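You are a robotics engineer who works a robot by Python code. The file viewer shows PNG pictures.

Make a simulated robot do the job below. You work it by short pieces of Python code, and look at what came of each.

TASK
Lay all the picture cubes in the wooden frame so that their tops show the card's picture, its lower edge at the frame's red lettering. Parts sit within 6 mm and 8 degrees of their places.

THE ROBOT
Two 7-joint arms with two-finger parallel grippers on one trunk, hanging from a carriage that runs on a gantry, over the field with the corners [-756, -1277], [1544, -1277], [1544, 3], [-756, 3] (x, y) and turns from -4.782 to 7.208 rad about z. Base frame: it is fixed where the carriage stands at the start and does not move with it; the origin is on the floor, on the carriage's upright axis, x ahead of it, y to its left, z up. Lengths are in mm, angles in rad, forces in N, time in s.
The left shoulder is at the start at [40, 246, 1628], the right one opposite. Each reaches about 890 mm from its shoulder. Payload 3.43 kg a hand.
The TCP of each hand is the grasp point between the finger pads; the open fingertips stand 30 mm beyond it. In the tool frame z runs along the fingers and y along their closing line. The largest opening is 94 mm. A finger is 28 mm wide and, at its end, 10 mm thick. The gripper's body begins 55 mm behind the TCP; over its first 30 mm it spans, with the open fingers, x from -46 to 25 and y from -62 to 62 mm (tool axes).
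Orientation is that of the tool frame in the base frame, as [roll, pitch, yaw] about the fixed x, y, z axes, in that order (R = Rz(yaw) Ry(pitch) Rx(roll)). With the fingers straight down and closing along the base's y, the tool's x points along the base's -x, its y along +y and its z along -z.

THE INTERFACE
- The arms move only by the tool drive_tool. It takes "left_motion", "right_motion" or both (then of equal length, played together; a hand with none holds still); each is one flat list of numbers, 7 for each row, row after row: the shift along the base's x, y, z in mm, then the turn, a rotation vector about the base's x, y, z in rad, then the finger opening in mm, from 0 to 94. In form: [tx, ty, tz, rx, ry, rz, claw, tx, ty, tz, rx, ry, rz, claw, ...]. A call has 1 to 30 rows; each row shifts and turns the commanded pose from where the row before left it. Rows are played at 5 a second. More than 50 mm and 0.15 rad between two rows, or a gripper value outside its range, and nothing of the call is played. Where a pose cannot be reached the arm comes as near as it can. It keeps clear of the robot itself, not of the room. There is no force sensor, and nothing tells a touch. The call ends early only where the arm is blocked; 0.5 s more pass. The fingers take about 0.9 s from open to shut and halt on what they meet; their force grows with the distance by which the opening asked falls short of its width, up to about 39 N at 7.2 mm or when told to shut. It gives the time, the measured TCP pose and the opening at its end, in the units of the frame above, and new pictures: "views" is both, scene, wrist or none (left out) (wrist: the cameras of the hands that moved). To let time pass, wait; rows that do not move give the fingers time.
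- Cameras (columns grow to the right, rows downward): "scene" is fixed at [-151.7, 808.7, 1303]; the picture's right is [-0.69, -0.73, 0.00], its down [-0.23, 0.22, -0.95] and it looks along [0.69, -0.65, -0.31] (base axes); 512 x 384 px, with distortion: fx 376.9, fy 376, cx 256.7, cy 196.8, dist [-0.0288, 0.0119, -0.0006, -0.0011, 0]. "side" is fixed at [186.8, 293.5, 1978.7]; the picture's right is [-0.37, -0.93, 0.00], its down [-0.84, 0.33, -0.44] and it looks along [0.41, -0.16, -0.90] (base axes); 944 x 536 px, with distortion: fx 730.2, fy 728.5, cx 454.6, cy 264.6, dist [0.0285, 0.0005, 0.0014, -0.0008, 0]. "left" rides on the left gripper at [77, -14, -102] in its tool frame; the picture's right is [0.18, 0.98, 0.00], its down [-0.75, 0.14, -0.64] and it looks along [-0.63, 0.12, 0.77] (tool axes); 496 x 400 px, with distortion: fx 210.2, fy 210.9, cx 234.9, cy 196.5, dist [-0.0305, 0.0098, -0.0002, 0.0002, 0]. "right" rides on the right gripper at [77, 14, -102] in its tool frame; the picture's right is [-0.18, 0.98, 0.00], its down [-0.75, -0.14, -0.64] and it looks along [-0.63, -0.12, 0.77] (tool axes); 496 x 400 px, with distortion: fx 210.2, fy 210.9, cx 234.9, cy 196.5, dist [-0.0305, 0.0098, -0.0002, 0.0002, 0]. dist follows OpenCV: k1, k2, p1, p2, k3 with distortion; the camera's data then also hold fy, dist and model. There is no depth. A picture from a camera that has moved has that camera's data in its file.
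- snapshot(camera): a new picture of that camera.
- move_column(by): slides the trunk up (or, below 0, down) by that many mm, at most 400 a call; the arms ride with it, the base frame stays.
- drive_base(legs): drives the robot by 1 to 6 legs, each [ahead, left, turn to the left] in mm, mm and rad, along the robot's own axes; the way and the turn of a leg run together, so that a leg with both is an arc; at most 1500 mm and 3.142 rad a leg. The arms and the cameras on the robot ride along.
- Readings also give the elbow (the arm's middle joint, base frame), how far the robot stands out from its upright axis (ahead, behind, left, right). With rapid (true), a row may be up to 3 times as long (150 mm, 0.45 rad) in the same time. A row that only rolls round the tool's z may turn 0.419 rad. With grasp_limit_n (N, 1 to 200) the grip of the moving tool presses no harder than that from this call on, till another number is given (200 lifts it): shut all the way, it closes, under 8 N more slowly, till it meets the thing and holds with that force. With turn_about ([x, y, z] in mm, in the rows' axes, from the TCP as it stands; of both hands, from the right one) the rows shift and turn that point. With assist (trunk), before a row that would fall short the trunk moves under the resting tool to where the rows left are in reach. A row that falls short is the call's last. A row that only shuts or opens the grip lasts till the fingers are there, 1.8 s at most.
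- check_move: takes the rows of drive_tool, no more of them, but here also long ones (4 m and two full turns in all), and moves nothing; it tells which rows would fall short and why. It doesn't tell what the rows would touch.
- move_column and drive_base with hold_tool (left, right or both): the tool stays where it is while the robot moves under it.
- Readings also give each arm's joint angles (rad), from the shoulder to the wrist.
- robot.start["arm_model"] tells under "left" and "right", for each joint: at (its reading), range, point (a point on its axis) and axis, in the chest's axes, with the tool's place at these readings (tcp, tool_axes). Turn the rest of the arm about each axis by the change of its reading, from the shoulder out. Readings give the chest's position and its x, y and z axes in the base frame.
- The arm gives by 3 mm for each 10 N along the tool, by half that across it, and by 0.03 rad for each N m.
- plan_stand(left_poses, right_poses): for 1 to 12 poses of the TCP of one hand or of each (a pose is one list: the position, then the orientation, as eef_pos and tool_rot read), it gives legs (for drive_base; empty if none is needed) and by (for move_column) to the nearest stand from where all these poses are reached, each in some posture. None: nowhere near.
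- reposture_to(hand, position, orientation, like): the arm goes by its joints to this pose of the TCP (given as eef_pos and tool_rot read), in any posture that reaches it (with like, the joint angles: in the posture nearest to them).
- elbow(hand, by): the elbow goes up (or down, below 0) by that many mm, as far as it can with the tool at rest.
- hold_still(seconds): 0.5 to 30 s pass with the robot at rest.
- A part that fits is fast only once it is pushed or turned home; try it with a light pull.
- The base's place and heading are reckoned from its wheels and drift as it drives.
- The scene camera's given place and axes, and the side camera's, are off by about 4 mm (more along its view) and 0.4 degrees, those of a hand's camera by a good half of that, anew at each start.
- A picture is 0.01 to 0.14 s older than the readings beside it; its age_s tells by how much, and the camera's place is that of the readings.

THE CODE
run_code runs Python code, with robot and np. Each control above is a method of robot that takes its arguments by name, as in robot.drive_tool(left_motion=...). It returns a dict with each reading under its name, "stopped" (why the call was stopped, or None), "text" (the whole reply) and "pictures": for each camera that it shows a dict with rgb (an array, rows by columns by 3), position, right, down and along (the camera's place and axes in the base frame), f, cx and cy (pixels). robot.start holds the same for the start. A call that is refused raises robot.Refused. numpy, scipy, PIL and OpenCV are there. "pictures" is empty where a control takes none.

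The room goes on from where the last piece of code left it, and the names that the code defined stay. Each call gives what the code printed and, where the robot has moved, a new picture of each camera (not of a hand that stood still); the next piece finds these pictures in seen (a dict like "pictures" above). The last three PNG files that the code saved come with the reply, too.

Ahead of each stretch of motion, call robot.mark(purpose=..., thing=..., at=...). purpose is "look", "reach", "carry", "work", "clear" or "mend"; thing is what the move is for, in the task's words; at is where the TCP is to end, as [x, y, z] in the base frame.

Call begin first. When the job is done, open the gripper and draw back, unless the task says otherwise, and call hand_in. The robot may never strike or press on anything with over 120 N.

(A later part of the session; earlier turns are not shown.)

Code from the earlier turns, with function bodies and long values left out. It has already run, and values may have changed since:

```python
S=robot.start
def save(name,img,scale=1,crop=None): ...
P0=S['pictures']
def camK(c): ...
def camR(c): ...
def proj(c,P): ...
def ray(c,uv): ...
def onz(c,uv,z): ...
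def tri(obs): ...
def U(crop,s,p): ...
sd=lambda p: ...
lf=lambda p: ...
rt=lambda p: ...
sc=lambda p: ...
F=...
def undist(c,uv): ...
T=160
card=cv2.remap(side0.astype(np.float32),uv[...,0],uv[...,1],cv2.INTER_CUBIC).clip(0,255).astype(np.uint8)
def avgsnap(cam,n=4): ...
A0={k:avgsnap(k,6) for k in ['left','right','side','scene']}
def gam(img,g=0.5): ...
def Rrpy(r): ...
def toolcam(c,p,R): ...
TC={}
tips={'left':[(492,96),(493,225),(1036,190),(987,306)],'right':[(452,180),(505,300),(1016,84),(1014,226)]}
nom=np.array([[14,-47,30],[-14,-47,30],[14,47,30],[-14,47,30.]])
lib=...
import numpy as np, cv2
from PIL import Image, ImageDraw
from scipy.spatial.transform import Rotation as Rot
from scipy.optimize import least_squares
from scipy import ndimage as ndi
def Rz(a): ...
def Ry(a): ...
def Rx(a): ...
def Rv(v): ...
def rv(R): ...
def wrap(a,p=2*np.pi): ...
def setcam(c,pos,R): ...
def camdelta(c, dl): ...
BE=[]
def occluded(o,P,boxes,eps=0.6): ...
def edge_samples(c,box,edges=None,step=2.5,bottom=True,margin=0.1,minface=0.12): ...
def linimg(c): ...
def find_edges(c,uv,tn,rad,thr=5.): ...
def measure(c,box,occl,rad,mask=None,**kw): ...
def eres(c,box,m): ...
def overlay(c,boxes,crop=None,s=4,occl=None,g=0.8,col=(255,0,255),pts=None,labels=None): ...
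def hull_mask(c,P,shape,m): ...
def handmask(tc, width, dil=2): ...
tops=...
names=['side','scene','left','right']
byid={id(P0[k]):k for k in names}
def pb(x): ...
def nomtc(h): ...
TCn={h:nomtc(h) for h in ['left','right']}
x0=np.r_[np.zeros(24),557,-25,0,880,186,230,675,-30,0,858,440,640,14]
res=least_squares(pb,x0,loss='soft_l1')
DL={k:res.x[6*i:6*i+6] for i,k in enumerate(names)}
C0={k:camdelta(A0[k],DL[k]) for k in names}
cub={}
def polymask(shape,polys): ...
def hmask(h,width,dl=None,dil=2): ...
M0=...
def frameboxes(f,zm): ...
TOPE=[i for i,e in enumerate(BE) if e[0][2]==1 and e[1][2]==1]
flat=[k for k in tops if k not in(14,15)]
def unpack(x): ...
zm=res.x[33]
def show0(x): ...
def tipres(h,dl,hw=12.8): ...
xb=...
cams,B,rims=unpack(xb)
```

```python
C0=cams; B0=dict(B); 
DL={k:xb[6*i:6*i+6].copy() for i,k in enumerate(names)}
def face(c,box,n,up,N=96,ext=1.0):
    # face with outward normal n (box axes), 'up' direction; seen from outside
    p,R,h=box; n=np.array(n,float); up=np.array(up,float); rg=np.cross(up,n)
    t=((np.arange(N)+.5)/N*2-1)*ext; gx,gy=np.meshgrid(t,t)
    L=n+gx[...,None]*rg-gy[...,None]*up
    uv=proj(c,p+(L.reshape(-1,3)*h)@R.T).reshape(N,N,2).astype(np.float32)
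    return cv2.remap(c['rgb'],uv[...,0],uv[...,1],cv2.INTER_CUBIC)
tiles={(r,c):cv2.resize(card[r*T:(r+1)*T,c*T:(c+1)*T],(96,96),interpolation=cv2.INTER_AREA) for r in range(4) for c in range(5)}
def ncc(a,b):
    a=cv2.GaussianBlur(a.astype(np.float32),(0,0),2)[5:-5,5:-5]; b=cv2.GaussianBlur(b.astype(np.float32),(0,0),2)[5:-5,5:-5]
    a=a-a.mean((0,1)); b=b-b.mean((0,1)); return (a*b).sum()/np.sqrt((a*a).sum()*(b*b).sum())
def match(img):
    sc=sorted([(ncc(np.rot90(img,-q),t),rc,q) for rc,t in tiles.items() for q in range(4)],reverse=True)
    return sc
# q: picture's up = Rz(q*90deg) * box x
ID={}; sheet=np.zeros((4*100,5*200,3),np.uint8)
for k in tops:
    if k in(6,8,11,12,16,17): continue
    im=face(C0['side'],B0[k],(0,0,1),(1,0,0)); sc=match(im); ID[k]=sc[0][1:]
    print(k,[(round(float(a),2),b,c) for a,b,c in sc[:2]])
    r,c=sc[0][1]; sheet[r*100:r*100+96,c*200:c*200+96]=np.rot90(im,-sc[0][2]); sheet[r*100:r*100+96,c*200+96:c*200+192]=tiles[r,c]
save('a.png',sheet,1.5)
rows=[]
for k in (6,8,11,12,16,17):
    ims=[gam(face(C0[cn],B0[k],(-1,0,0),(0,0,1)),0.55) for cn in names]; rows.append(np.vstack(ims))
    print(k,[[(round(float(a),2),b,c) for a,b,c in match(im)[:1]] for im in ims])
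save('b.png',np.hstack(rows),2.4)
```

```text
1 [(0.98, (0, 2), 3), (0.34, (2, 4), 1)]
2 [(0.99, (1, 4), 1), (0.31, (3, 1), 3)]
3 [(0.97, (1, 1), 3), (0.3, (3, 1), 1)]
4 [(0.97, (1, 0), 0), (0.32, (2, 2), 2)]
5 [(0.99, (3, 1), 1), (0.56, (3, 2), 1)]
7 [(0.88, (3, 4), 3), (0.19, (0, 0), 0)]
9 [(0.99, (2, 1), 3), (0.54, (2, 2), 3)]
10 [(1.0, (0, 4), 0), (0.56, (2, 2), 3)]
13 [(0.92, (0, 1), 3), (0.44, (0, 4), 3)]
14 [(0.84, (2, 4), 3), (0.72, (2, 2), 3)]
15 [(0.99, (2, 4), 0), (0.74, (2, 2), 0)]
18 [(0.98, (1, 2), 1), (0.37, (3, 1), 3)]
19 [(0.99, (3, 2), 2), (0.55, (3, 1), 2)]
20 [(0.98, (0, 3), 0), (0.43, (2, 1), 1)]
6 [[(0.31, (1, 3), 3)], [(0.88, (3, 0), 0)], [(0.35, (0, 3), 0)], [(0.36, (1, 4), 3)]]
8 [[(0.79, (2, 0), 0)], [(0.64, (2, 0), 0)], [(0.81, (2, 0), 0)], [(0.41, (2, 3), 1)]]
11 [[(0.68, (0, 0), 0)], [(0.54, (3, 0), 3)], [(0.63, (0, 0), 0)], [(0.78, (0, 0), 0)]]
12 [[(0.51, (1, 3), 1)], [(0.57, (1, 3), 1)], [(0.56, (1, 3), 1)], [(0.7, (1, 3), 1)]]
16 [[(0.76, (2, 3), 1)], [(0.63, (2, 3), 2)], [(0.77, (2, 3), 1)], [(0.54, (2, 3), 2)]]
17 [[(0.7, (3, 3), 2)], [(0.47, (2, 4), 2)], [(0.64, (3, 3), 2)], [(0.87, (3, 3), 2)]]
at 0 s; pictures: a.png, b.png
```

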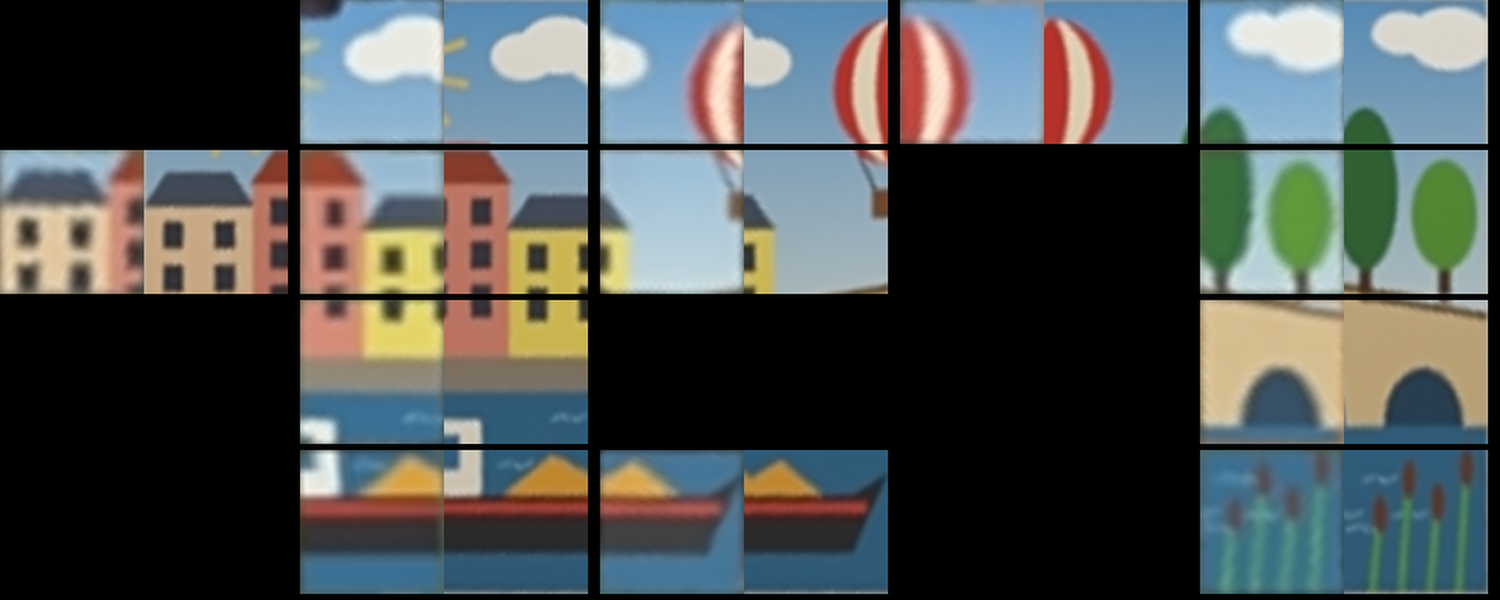

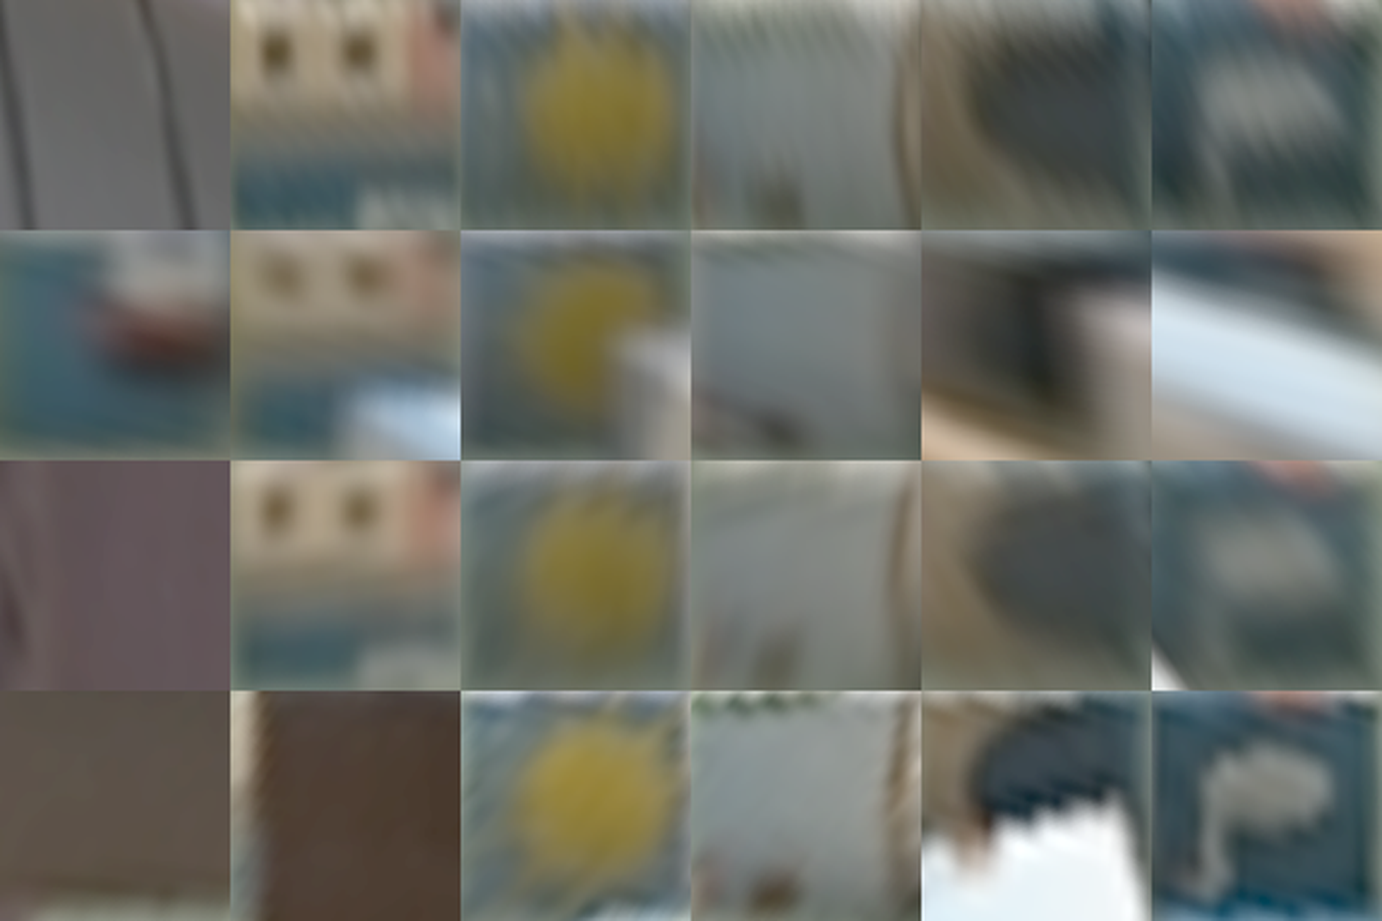

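```python
ID[14]=((2,2),3)
FL={6:((3,0),0),8:((2,0),0),11:((0,0),0),12:((1,3),1),16:((2,3),1),17:((3,3),2)}
AM=S['arm_model']
def fk(h,q):
    m=AM[h]; R=np.eye(3); t=np.zeros(3); pts=[];axs=[]
    for i in range(7):
        p=np.array(m['point'][i]); a=np.array(m['axis'][i]); a=a/np.linalg.norm(a)
        pts.append(R@p+t); axs.append(R@a)
        Ri=cv2.Rodrigues(a*(q[i]-m['at'][i]))[0]; t=t+R@(p-Ri@p); R=R@Ri
    return R@np.array(m['tcp'])+t, R@np.array(m['tool_axes']).T, np.array(pts), np.array(axs)
def ik(h,p,R,q0,it=60,center=0.02):
    rg=np.array(AM[h]['range']); q=np.array(q0,float); mid=rg.mean(1); hw=(rg[:,1]-rg[:,0])/2
    for k in range(it):
        pp,RR,pts,axs=fk(h,q)
        e=np.r_[(p-pp)/300,cv2.Rodrigues(R@RR.T)[0].ravel()]
        J=np.vstack([np.cross(axs,pp-pts).T/300,axs.T])
        Ji=J.T@np.linalg.inv(J@J.T+1e-3*np.eye(6))
        u=(q-mid)/hw; gq=-(u**7)/hw*0.5
        gq[1]+=-0.05*(q[1]-0.25)
        dq=Ji@e+(np.eye(7)-Ji@J)@gq*(1 if k<it-8 else 0)
        dq*=min(1,0.4/max(1e-9,np.abs(dq).max())); q=np.clip(q+dq,rg[:,0],rg[:,1])
    pp,RR,pts,axs=fk(h,q)
    err=np.linalg.norm(p-pp)+300*np.linalg.norm(cv2.Rodrigues(R@RR.T)[0])
    return q,err,np.minimum(q-rg[:,0],rg[:,1]-q),pts
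RD=np.diag([-1.,1,-1])
def Rt(psi,tilt=0): return Rz(psi)@Ry(-tilt)@RD   # tilt>0: fingers point ahead and down, camera low
LH=[1,2,3,8,9,10,11,12,13,14]; RH=[4,5,6,7,15,16,17,18,19,20]
for cx,cz in [(220,1350),(260,1350),(260,1400),(300,1400),(300,1450),(340,1450),(340,1500),(400,1520)]:
    ch=np.array([cx,-20,cz]); out=[]
    for h,ks in(('left',LH),('right',RH)):
        w=[]
        for k in ks:
            P=np.r_[B0[k][0][:2],912]; 
            rc=(ID.get(k) or FL[k])[0]; Q=np.array([561.5+(1.5-rc[0])*41.5,-28+(2-rc[1])*41.5,925])
            for nm,pp,RR in [(f'p{k}',P,Rt(0)),(f's{k}',Q,Rt(0)),(f'h{k}',Q+[0,0,60],Rt(0))]+([(f't{k}',P+[-17,0,-23],Rt(0,0.75))] if k in FL else []):
                q,e,mg,_=ik(h,pp-ch,RR,AM[h]['at'],30)
                mg[3]=min(mg[3],q[3]-0.5)
                w.append((round(mg[:6].min()-e/100,2),nm,int(mg[:6].argmin())+1))
        out.append(sorted(w)[:3])
    print(cx,cz,out)
```

```text
220 1350 [[(np.float64(-0.63), 'h8', 6), (np.float64(-0.61), 'h9', 6), (np.float64(-0.56), 'h14', 6)], [(np.float64(-0.63), 'h15', 6), (np.float64(-0.63), 'h17', 6), (np.float64(-0.63), 'h19', 6)]]
260 1350 [[(np.float64(-0.63), 'h9', 6), (np.float64(-0.61), 'h14', 6), (np.float64(-0.61), 'h3', 6)], [(np.float64(-0.63), 'h16', 6), (np.float64(-0.62), 'h19', 6), (np.float64(-0.62), 'h5', 6)]]
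260 1400 [[(np.float64(0.03), 'h11', 6), (np.float64(0.03), 'h13', 6), (np.float64(0.03), 'h14', 6)], [(np.float64(0.03), 'h16', 6), (np.float64(0.03), 'h18', 6), (np.float64(0.03), 'h19', 6)]]
300 1400 [[(np.float64(0.03), 'h1', 6), (np.float64(0.03), 'h11', 6), (np.float64(0.03), 'h12', 6)], [(np.float64(0.02), 'h20', 6), (np.float64(0.03), 'h18', 6), (np.float64(0.03), 'h5', 6)]]
300 1450 [[(np.float64(0.17), 'h1', 6), (np.float64(0.17), 'h11', 6), (np.float64(0.17), 'h12', 6)], [(np.float64(0.17), 'h18', 6), (np.float64(0.17), 'h20', 6), (np.float64(0.17), 'h5', 6)]]
340 1450 [[(np.float64(0.11), 'p14', 2), (np.float64(0.17), 'h1', 6), (np.float64(0.17), 'h12', 6)], [(np.float64(0.11), 'p20', 2), (np.float64(0.17), 'h4', 6), (np.float64(0.17), 'h6', 6)]]
340 1500 [[(np.float64(0.2), 'p14', 2), (np.float64(0.29), 'p3', 2), (np.float64(0.31), 'h1', 6)], [(np.float64(0.28), 'p20', 2), (np.float64(0.29), 'p15', 2), (np.float64(0.31), 'h4', 6)]]
400 1520 [[(np.float64(0.32), 'p12', 1), (np.float64(0.35), 'p3', 2), (np.float64(0.36), 'h10', 6)], [(np.float64(0.25), 'p19', 1), (np.float64(0.26), 'p20', 1), (np.float64(0.26), 't17', 1)]]
at 0 s; pictures: none, as the robot has not moved
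```

```python
def marg(h,pp,RR,ch,q0=None):
    q,e,mg,pts=ik(h,pp-ch,RR,AM[h]['at'] if q0 is None else q0,40); mg[3]=min(mg[3],q[3]-0.4)
    return float(round(mg.min()-e/100,2)),int(mg.argmin())+1,q
for cx,cz in [(340,1500),(360,1550),(400,1560),(400,1627)]:
    ch=np.array([cx,-25,cz]); print('==',cx,cz)
    for h,ks in(('left',LH),('right',RH)):
        w=[]
        for k in ks:
            P=np.r_[B0[k][0][:2],912]; rc=(ID.get(k) or FL[k])[0]; Q=np.array([561.5+(1.5-rc[0])*41.5,-28+(2-rc[1])*41.5,925])
            for nm,pp in[(f'p{k}',P),(f's{k}',Q),(f'h{k}',Q+[0,0,60])]: w.append(marg(h,pp,Rt(0),ch)[:2]+(nm,))
        print(h,sorted(w)[:3])
        for k in ks:
            if k not in FL: continue
            c=B0[k][0]; Rp=Rt(0,np.radians(45)); m=marg(h,c-24*Rp[:,2],Rp,ch)
            o=[]
            for ps in(-135,-90,-45,0,45,90,135):
                Rr=Rt(np.radians(ps),-np.radians(45)); o.append(marg(h,c-24*Rr[:,2],Rr,ch,m[2])[:2])
            print(k,m[:2],o)
```

```text
== 340 1500
left [(0.24, 2, 'p14'), (0.3, 2, 'p3'), (0.31, 6, 'h1')]
8 (0.85, 2) [(0.45, 6), (0.2, 6), (0.14, 4), (-0.06, 4), (0.18, 6), (0.07, 2), (0.25, 7)]
11 (0.63, 1) [(0.24, 5), (0.09, 6), (-0.1, 6), (-0.24, 6), (0.2, 5), (0.2, 7), (0.21, 7)]
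12 (0.53, 5) [(0.25, 5), (0.06, 6), (-0.06, 6), (-0.16, 6), (0.29, 5), (0.27, 7), (0.25, 7)]
right [(0.3, 2, 'p15'), (0.31, 6, 'h4'), (0.31, 6, 'h6')]
6 (0.61, 2) [(0.27, 7), (0.18, 2), (0.07, 2), (-0.48, 4), (-0.94, 4), (0.12, 2), (0.38, 6)]
16 (0.54, 1) [(0.25, 7), (0.19, 7), (0.04, 6), (-0.19, 6), (-0.19, 6), (0.04, 6), (0.19, 5)]
17 (0.37, 1) [(0.22, 7), (0.21, 7), (0.0, 6), (-0.24, 6), (-0.08, 6), (0.09, 6), (0.25, 5)]
== 360 1550
left [(0.33, 2, 'p3'), (0.35, 2, 's10'), (0.38, 2, 'h10')]
8 (0.79, 2) [(0.55, 6), (0.35, 6), (-0.19, 4), (-0.13, 4), (-0.02, 4), (0.24, 5), (0.33, 2)]
11 (0.65, 1) [(0.19, 5), (0.22, 6), (0.12, 6), (0.09, 6), (0.15, 5), (0.3, 5), (0.34, 7)]
12 (0.57, 5) [(0.26, 5), (0.18, 6), (0.13, 6), (0.1, 6), (0.28, 5), (0.37, 5), (0.36, 7)]
right [(0.38, 2, 'p15'), (0.38, 2, 'p4'), (0.39, 2, 'p6')]
6 (0.54, 2) [(0.29, 2), (0.29, 2), (-0.04, 4), (-0.83, 4), (-1.1, 4), (-1.11, 4), (0.37, 2)]
16 (0.55, 1) [(0.37, 2), (0.28, 5), (0.07, 2), (0.12, 6), (0.11, 6), (0.16, 6), (0.2, 5)]
17 (0.41, 1) [(0.38, 7), (0.27, 5), (0.12, 6), (0.11, 6), (0.13, 6), (0.21, 6), (0.26, 5)]
== 400 1560
left [(0.36, 2, 'p3'), (0.39, 1, 'p12'), (0.39, 2, 's10')]
8 (0.81, 2) [(0.54, 6), (0.32, 6), (0.08, 4), (-0.04, 4), (0.02, 4), (0.12, 5), (0.34, 2)]
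11 (0.63, 1) [(0.23, 5), (0.22, 6), (0.15, 6), (0.12, 6), (0.24, 5), (0.34, 5), (0.37, 7)]
12 (0.51, 5) [(0.26, 5), (0.19, 6), (0.18, 6), (0.15, 6), (0.29, 5), (0.43, 5), (0.32, 1)]
right [(0.31, 1, 'p20'), (0.33, 1, 'p19'), (0.4, 2, 'p4')]
6 (0.54, 2) [(0.3, 2), (0.32, 2), (0.12, 4), (-0.53, 4), (-0.97, 4), (-0.31, 4), (0.36, 2)]
16 (0.51, 1) [(0.38, 2), (0.32, 5), (0.06, 2), (0.15, 6), (0.14, 6), (0.17, 6), (0.21, 5)]
17 (0.37, 1) [(0.41, 2), (0.3, 5), (0.13, 2), (0.14, 6), (0.16, 6), (0.22, 6), (0.27, 5)]
== 400 1627
left [(0.29, 4, 'p3'), (0.32, 2, 's10'), (0.36, 2, 's2')]
8 (0.67, 2) [(0.45, 4), (-0.19, 4), (-0.89, 4), (-0.85, 4), (-0.26, 4), (0.0, 4), (0.37, 2)]
11 (0.7, 1) [(0.33, 5), (0.45, 6), (0.41, 4), (0.11, 4), (0.01, 4), (0.36, 5), (0.49, 2)]
12 (0.61, 5) [(0.19, 5), (0.44, 6), (0.4, 6), (0.37, 4), (0.19, 5), (0.45, 5), (0.51, 1)]
right [(0.37, 2, 's4'), (0.4, 2, 'p4'), (0.4, 2, 'p6')]
6 (0.38, 2) [(0.29, 2), (0.07, 4), (-0.63, 4), (-1.21, 4), (-1.07, 4), (-0.96, 4), (-0.24, 4)]
16 (0.58, 2) [(0.39, 2), (0.3, 5), (0.25, 4), (0.32, 4), (0.34, 4), (0.35, 4), (0.26, 5)]
17 (0.51, 1) [(0.43, 2), (0.2, 5), (0.2, 4), (0.35, 4), (0.4, 6), (0.46, 4), (0.26, 5)]
at 0 s; pictures: none, as the robot has not moved
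```

```python
robot.mark(purpose='reach',thing='picture cube (cloud and treetop)',at=[631,170,910])
r=robot.drive_base(legs=[[405,-24,0]])
print(r['text'])
ST=r
```

```text
time: 2.8
left_eef_pos: [861.5, 73.8, 1164.1]
left_tool_rot: [3.141, -0.001, 3.134]
left_width: 93.9
left_joint angles: [0.131, -0.051, -0.325, 1.674, -0.023, -1.813, 0.351]
left_elbow: [525.6, 192.5, 1295.2]
right_eef_pos: [732.5, -247.2, 1152.4]
right_tool_rot: [3.14, 0.0, 3.135]
right_width: 94.2
right_joint angles: [-0.309, 0.061, -0.122, 2.098, 0.096, -1.785, 0.04]
right_elbow: [374.0, -287.7, 1295.2]
trunk travel left (down, up): [-781.0, 0.0]
robot x, y, heading: [411.8, -26.3, -0.005]
stands out: [501.0, 99.0, 306.0, 317.0]
chest position: [409.0, -25.3, 1628.4]
chest axes: [[1.0, -0.007, 0.0001], [0.007, 1.0, 0.0], [-0.0001, 0.0, 1.0]]
at 3 s; pictures: scene, right, left, side
```

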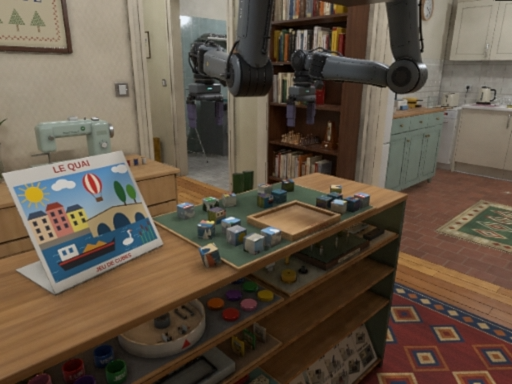

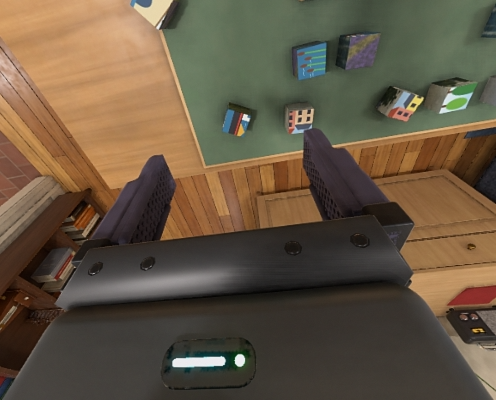

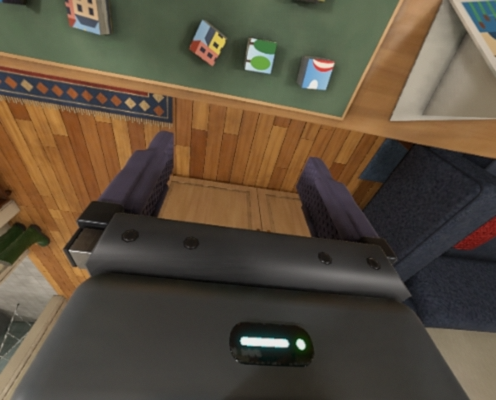

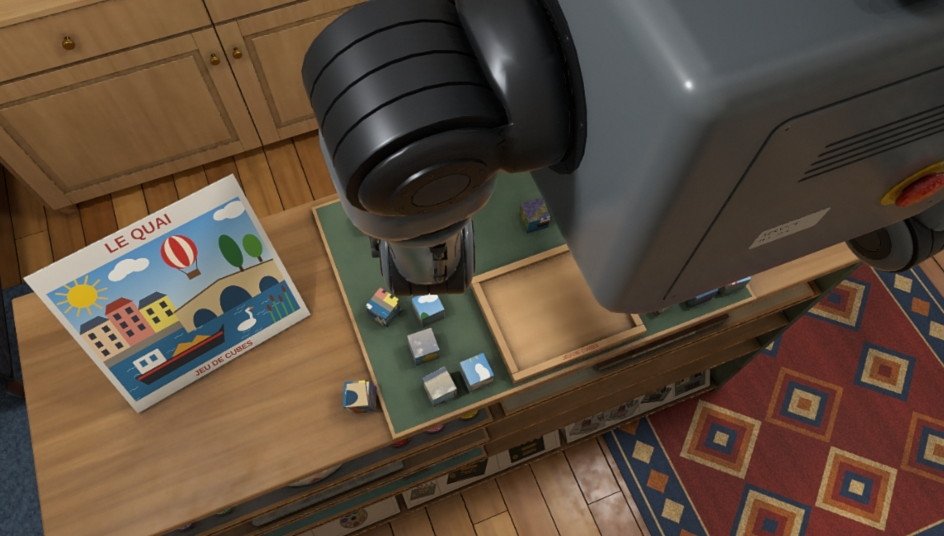

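```python
A=39.9
CUB={k:(B0[k][0].copy(),B0[k][1].copy(),np.ones(3)*A/2) for k in tops}
ZM=xb[24]; FR=xb[26:34].copy()
def cauchy(ne):
    def loss(z):
        o=np.empty((3,len(z))); o[0]=np.log1p(z); o[1]=1/(1+z); o[2]=-1/(1+z)**2
        o[0,ne:]=z[ne:]; o[1,ne:]=1; o[2,ne:]=0
        return o
    return loss
def movecam(c,d,about=None):
    # world-axes shift and turn about a point
    ab=c['position'] if about is None else about; Rr=Rv(d[3:6])
    return setcam(c,ab+Rr@(c['position']-ab)+d[:3],camR(c)@Rr.T)
def world_objs(skip=()):
    ou,inn,fl,rims=frameboxes(FR,ZM)
    O={k:b for k,b in CUB.items() if k not in skip}; oc=list(O.values())+rims
    O.update({'out':ou,'in':inn,'fl':fl}); return O,oc
def kwo(k): return dict(edges=TOPE) if k in('in','fl') else {}
def locate(c,mask,rads=(5,3,2,1.5),sig=(5,0.01),skip=(),extra=()):
    linimg(c); O,oc=world_objs(skip); oc=oc+list(extra); d=np.zeros(6)
    for rad in rads:
        cc=movecam(c,d); MS=[(k,measure(cc,b,oc,rad,mask,**kwo(k))) for k,b in O.items() if k!=14]; MS=[(k,m) for k,m in MS if m is not None]
        ne=sum(len(m['w']) for k,m in MS)
        f=lambda d:np.concatenate([eres(movecam(c,d),O[k],m)/(0.25*rad) for k,m in MS]+[d[:3]/sig[0]*2,d[3:]/sig[1]*2])
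        rs=least_squares(f,d,loss=cauchy(ne),x_scale=[1,1,1,.003,.003,.003],max_nfev=20); d=rs.x
    return movecam(c,d),d,ne,np.median(np.abs(rs.fun[:ne]))*0.25*rad
A1={k:avgsnap(k,3) for k in ['left','right','side']}
for h,fn in(('left','a.png'),('right','b.png')):
    print(h,toolcam(A1[h],np.array(ST[h+'_eef_pos']),Rrpy(ST[h+'_tool_rot']))['position'],A1[h]['position']-A0[h]['position'],rv(camR(A1[h]).T@camR(A0[h])))
    c=camdelta(A1[h],DL[h]); cc,d,ne,md=locate(c,hmask(h,94)); print(h,d,ne,md)
    O,oc=world_objs(); overlay(cc,list(O.values()),(0,0,496,170),3,oc).save(fn)
```

```text
left [  75.499  -13.713 -101.533] [410.9 -28.7   0.5] [ 0.001  0.    -0.008]
left [ 0.681  0.992 -1.004 -0.002 -0.003 -0.   ] 126 0.15694193557466518
right [  77.192   13.853 -101.278] [408.5 -26.1  -0.1] [-0.001 -0.001 -0.007]
right [ 1.924 -0.412  0.299 -0.001  0.    -0.   ] 344 0.22858401769313968
at 3 s; pictures: a.png, b.png
```

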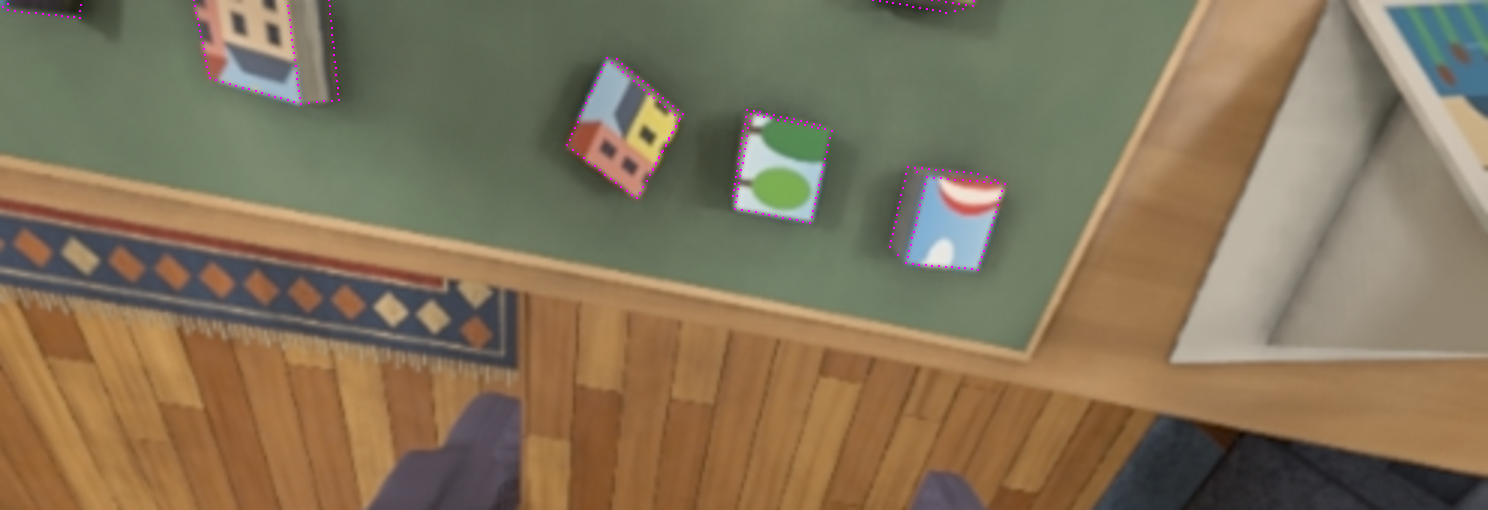

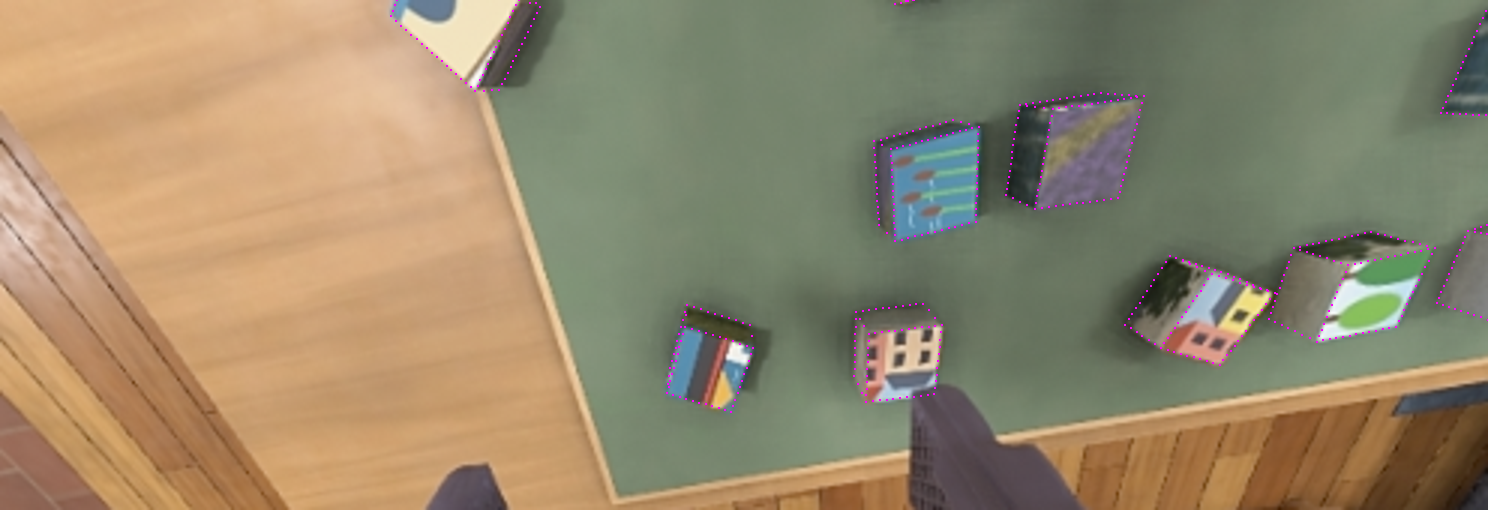

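```python
lib2=r'''
CMD={h:[np.array(ST[h+'_eef_pos'],float),Rrpy(ST[h+'_tool_rot']),94.] for h in('left','right')}
def cur(h): return CMD[h][0].copy(),CMD[h][1].copy(),CMD[h][2]
def rounded(pts,rad):
    pts=[np.array(p,float) for p in pts]; pts=[p for i,p in enumerate(pts) if i==0 or np.linalg.norm(p-pts[i-1])>1e-6]
    if len(pts)==1: return np.array([pts[0],pts[0]+1e-6])
    out=[pts[0]]
    for i in range(1,len(pts)-1):
        a,b,c=pts[i-1:i+2]; la,lc=np.linalg.norm(a-b),np.linalg.norm(c-b)
        r=rad[i-1] if hasattr(rad,'__len__') else (rad,rad)
        ra=min(r[0],la*(1 if i==1 else .5)); rc=min(r[1],lc*(1 if i==len(pts)-2 else .5))
        p0=b+(a-b)/la*ra; p2=b+(c-b)/lc*rc
        for t in np.linspace(0,1,15): out.append((1-t)**2*p0+2*t*(1-t)*b+t*t*p2)
    out.append(pts[-1]); return np.array(out)
def sstep(t): t=np.clip(t,0,1); return t*t*(3-2*t)
def lstep(t,e=0.12):
    t=np.clip(t,0,1); v=1/(1-e)
    return np.where(t<e,v*t*t/(2*e),np.where(t>1-e,1-v*(1-t)**2/(2*e),v*(t-e/2)))
def path(pts,Rf,w0,w1,rad=30,rot=(0,0),wid=(0,0),v=44,wv=0.14,acc=16,v0=8,v1=5):
    # pts: TCP polyline; Rf(t): orientation; rot, wid: mm at the start and end of the way without turn / opening change
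    pl=rounded(pts,rad); s=np.r_[0,np.cumsum(np.linalg.norm(np.diff(pl,axis=0),axis=1))]; Lt=s[-1]
    u=np.linspace(0,Lt,241); P=np.stack([np.interp(u,s,pl[:,i]) for i in range(3)],1)
    tr=lstep((u-rot[0])/max(1e-6,Lt-rot[0]-rot[1])); Rs=[Rf(t) for t in tr]
    W=w0+(w1-w0)*sstep((u-wid[0])/max(1e-6,Lt-wid[0]-wid[1]))
    return timed(P,Rs,W,v,wv,acc,v0,v1)
def timed(P,Rs,W,v=44,wv=0.14,acc=16,v0=8,v1=5):
    ds=np.linalg.norm(np.diff(P,axis=0),axis=1); da=np.array([np.linalg.norm(rv(Rs[i+1]@Rs[i].T)) for i in range(len(Rs)-1)])
    de=np.maximum(np.maximum(ds,da*v/wv),1e-9); e=np.r_[0,np.cumsum(de)]; em=(e[1:]+e[:-1])/2
    vv=np.minimum(v,np.minimum(np.sqrt(v0**2+2*acc*em),np.sqrt(v1**2+2*acc*0.7*(e[-1]-em))))
    t=np.r_[0,np.cumsum(de/vv)]; n=max(1,int(np.ceil(t[-1]-1e-6))); out=[]
    for k in range(1,n+1):
        x=np.interp(t[-1]*k/n,t,np.arange(len(t))); i=min(int(x),len(t)-2); f=x-i
        out.append((P[i]+(P[i+1]-P[i])*f,Rv(rv(Rs[i+1]@Rs[i].T)*f)@Rs[i],float(W[i]+(W[i+1]-W[i])*f)))
    return out
def slerpf(R0,R1,yaw=None):
    # yaw: signed turn about z that is to be taken (the rest is slerped)
    if yaw is None:
        d=rv(R1@R0.T); return lambda t:Rv(d*t)@R0
    d=rv(Rz(-yaw)@R1@R0.T); return lambda t:Rz(yaw*t)@Rv(d*t)@R0
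def psi_of(R): return np.arctan2(-R[0,1],R[1,1])
def torows(h,poses,start=None):
    p,R,w=start or cur(h); rows=[]
    for P,Q,W in poses:
        rows+=[*(P-p),*rv(Q@R.T),float(np.clip(W,0,94))]; p,R=P,Q
    return [float(x) for x in rows]
LOG=[]
def play(L=None,Rr=None,**kw):
    global ST
    pl={'left':L,'right':Rr}; n=max(len(x) for x in pl.values() if x)
    for h in pl:
        if pl[h]: pl[h]=list(pl[h])+[pl[h][-1]]*(n-len(pl[h]))
    for i0 in range(0,n,30):
        a={h+'_motion':torows(h,p[i0:i0+30]) for h,p in pl.items() if p}
        r=robot.drive_tool(**a,**kw); ST=r
        for h,p in pl.items():
            if p: e=p[i0:i0+30][-1]; CMD[h]=[e[0].copy(),e[1].copy(),e[2]]
        if r['stopped']: print('STOPPED',r['text']); raise RuntimeError('stopped')
    for h,p in pl.items():
        if p:
            print(f"t={r['time']} {h} n={n} read-cmd",(np.array(r[h+'_eef_pos'])-CMD[h][0]).round(1),rv(Rrpy(r[h+'_tool_rot'])@CMD[h][1].T).round(3),'w',r[h+'_width'],'q',np.round(r[h+'_joint angles'],2),'cz',r['chest position'][2])
    LOG.append((r['time'],{h:cur(h) for h in pl},{k:v for k,v in r.items() if k!='pictures'}))
    return r
def parts(h,w):
    sg=-1 if h=='left' else 1; b=[]
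    def bx(x0,x1,y0,y1,z0,z1): return (np.array([x0+x1,y0+y1,z0+z1])/2,np.abs([x1-x0,y1-y0,z1-z0])/2)
    for s in(-1,1):
        b+=[('tip',)+bx(-14,14,s*w/2,s*(w/2+11),20,30),('fing',)+bx(-14,14,s*w/2,s*(w/2+14),8,20),('fing',)+bx(-14,14,s*w/2,s*(w/2+21),-35,8),('fing',)+bx(-17,18,s*w/2,s*(w/2+26),-55,-35)]
    b+=[('body',)+bx(-46,25,-62,62,-85,-55),('body',)+bx(-50,45,-62,62,-135,-85),('wrist',)+bx(-60,60,-60,60,-245,-135),('cam',)+bx(55,108,sg*14-26,sg*14+26,-135,-86)]
    return b
_g=np.linspace(-1,1,9); UE=np.array([p0+(p1-p0)*t for p0,p1,_,_ in BE for t in (_g+1)/2])
def sdbox(P,b):
    q=np.abs((P-b[0])@b[1])-b[2]; return np.linalg.norm(np.maximum(q,0),axis=1)+np.minimum(q.max(1),0)
def bdist(a,b):
    if np.linalg.norm(a[0]-b[0])>np.linalg.norm(a[2])+np.linalg.norm(b[2])+40: return 40.
    return min(sdbox(a[0]+(UE*a[2])@a[1].T,b).min(),sdbox(b[0]+(UE*b[2])@b[1].T,a).min())
def obstacles(skip=()):
    O={k:b for k,b in CUB.items() if k not in skip}
    for i,b in enumerate(frameboxes(FR,ZM)[3]): O['rim%d'%i]=b
    O['mat']=(np.array([675,-28,ZM-5]),np.eye(3),np.array([220,320,5.]))
    O['card']=CARD
    return O
def clear(h,poses,skip=(),held=None,w=None,sub=2,start=None,top=4):
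    O=obstacles(skip); best={}; p0,R0,w0=start or cur(h)
    for i,(P,Q,W) in enumerate(poses):
        for f in np.arange(1,sub+1)/sub:
            p=p0+(P-p0)*f; R=Rv(rv(Q@R0.T)*f)@R0; ww=w if w is not None else w0+(W-w0)*f
            bs=[(n,(p+R@c,R,hs)) for n,c,hs in parts(h,ww)]
            if held is not None: bs.append(('held',(p+R@held[0],R@held[1],np.ones(3)*A/2)))
            for n,b in bs:
                for k,o in O.items():
                    if n=='held' and k=='mat': continue
                    d=bdist(b,o)
                    if d<best.get((n,k),(40,))[0]: best[n,k]=(round(float(d),1),i)
        p0,R0,w0=P,Q,W
    return sorted([(v[0],k,v[1]) for k,v in best.items()],key=lambda t:t[0])[:top]
def chk(h,poses):
    r=robot.check_move(**{h+'_motion':torows(h,poses[:30])}); return r
'''
open('lib2.py','w').write(lib2); exec(lib2)
cp=[tri([(C0['side'],U((10,160),4,a)),(C0['scene'],U((0,140),3.5,b))])[0] for a,b in [((53,470),(8,117)),((892,53),(428,37)),((1204,620),(571,368)),((513,1015),(196,540))]]
print(np.round(cp))
cp=np.array(cp); ex=cp[1]-cp[0]; ez=cp[0]-cp[3]; hx,hz=np.linalg.norm(ex)/2,np.linalg.norm(ez)/2; ex/=2*hx; ez-=ex*(ez@ex); ez/=np.linalg.norm(ez)
CARD=(cp.mean(0),np.array([ex,np.cross(ez,ex),ez]).T,np.array([hx,5,hz]))
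dg=np.radians
r=chk('left',[(np.array(p,float),Rt(dg(a),dg(t)),56) for p,a,t in [((631,170,908),4,0),((624,-111,918),0,0),((822,101,908),91,0),((829,196,908),6,0),((624,-28,918),90,0),((820,22,908),-24,0),((485,200,889),6,45),((519,200,889),6,-45),((532,325,905),-22,0)]])
print(r['text'])
r=chk('right',[(np.array(p,float),Rt(dg(a),dg(t)),56) for p,a,t in [((500,-318,908),86,0),((624,-70,918),90,0),((813,-149,908),-4,0),((583,55,918),0,0),((796,-258,908),-28,0),((554,-194,889),5,45),((588,-194,889),5,-45),((713,-63,891),-4,35),((600,-230,885),-45,-55)]])
print(r['text'])
```

```text
[[ 782.  675. 1093.]
 [ 841.  380. 1093.]
 [ 703.  353.  847.]
 [ 641.  647.  849.]]
every row is in reach
every row is in reach
at 3 s; pictures: scene, side
```

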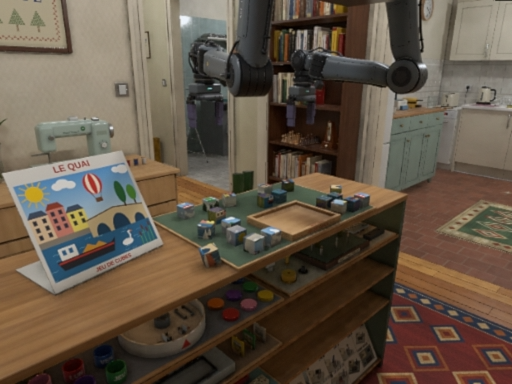

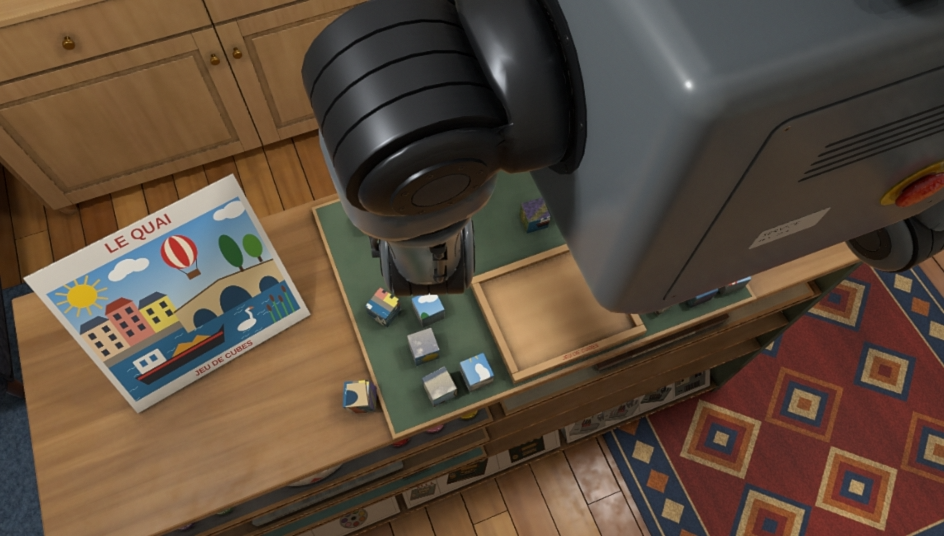

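```python
def yaw_of(R): return np.arctan2(R[1,0],R[0,0])
TH={k:wrap(yaw_of(CUB[k][1])+ID[k][1]*np.pi/2) for k in ID}
# from here on a cube's axes: x = picture's up, z = out of the picture
for k in ID: CUB[k]=(CUB[k][0],CUB[k][1]@Rz(ID[k][1]*np.pi/2),CUB[k][2])
for k in FL: CUB[k]=(CUB[k][0],CUB[k][1]@Ry(-np.pi/2)@Rz(FL[k][1]*np.pi/2),CUB[k][2])
SLOT={k:(ID.get(k) or FL[k])[0] for k in tops}
ZT=ZM+A
def first(h,k,psi):
    p,R,w=cur(h); P=np.r_[CUB[k][0][:2],ZT+30+20]
    return path([p,P+[0,0,60],P],slerpf(R,Rt(psi)),w,56,rad=60,rot=(0,15),wid=(0,30))
pl=first('left',10,TH[10]); pr=first('right',20,TH[20]+np.pi/2)
print(len(pl),len(pr),clear('left',pl),clear('right',pr),chk('left',pl)['text'],chk('right',pr)['text'])
robot.mark(purpose='reach',thing='picture cubes (cloud and treetop; balloon, right half)',at=[631,170,942])
r=play(pl,pr)
```

```text
11 15 [(21.6, ('tip', 10), 10), (22.3, ('tip', 9), 10), (30.1, ('tip', 11), 10), (31.1, ('fing', 10), 10)] [(21.6, ('tip', 20), 14), (31.1, ('fing', 20), 14), (33.6, ('tip', 19), 14), (37.8, ('tip', 17), 14)] every row is in reach every row is in reach
t=6.5 left n=15 read-cmd [-0.8 -0.5 -1.1] [-0.003  0.005 -0.005] w 56.2 q [-0.46  0.12 -0.23  1.61 -0.   -1.13  0.34] cz 1628.2
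t=6.5 right n=15 read-cmd [ 0.8 -2.5 -0.2] [-0.    -0.003  0.001] w 55.9 q [-0.79  0.28 -0.05  1.73 -0.26 -0.89 -1.07] cz 1628.2
at 6 s; pictures: scene, right, left, side
```

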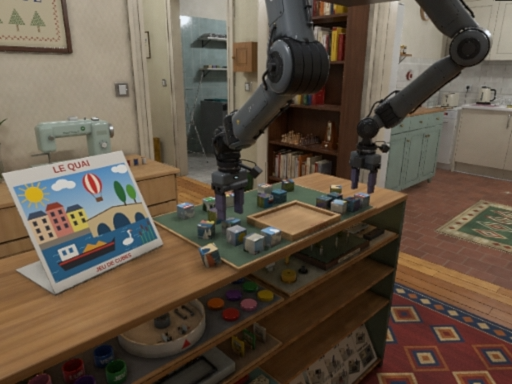

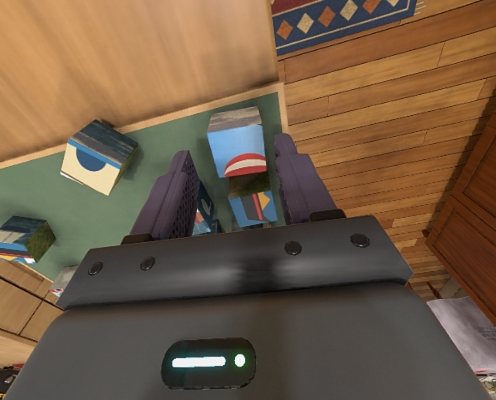

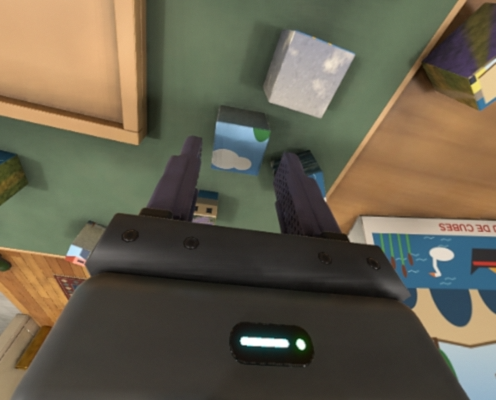

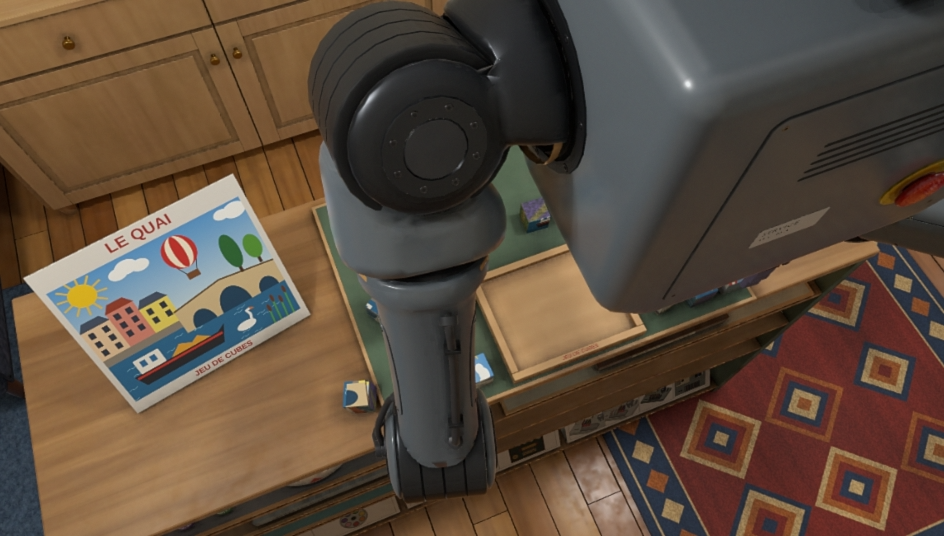

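```python
A2={k:avgsnap(k,3) for k in ['left','right']}
VIEWS=[]
for h,fn in(('left','a.png'),('right','b.png')):
    print(h,toolcam(A2[h],np.array(ST[h+'_eef_pos']),Rrpy(ST[h+'_tool_rot']))['position'])
    c=camdelta(A2[h],DL[h]); cc,d,ne,md=locate(c,hmask(h,56)); print(h,d,ne,md)
    tc=camdelta(TCn[h],DL[h])
    tp=proj(tc,np.array([[x,s*28,30] for x in(-12.8,12.8) for s in(-1,1)]))
    O,oc=world_objs(); overlay(cc,list(O.values()),(40,10,380,240),4.4,oc,g=0.6,pts=tp).save(fn)
```

```text
left [  78.45   -14.696 -102.571]
left [ 2.144  1.42  -2.47   0.001  0.002  0.003] 511 0.19298097336035008
right [  76.663   15.57  -102.341]
right [ 1.589  4.639 -4.051 -0.01  -0.002 -0.015] 302 0.4562624562932426
at 6 s; pictures: a.png, b.png
```

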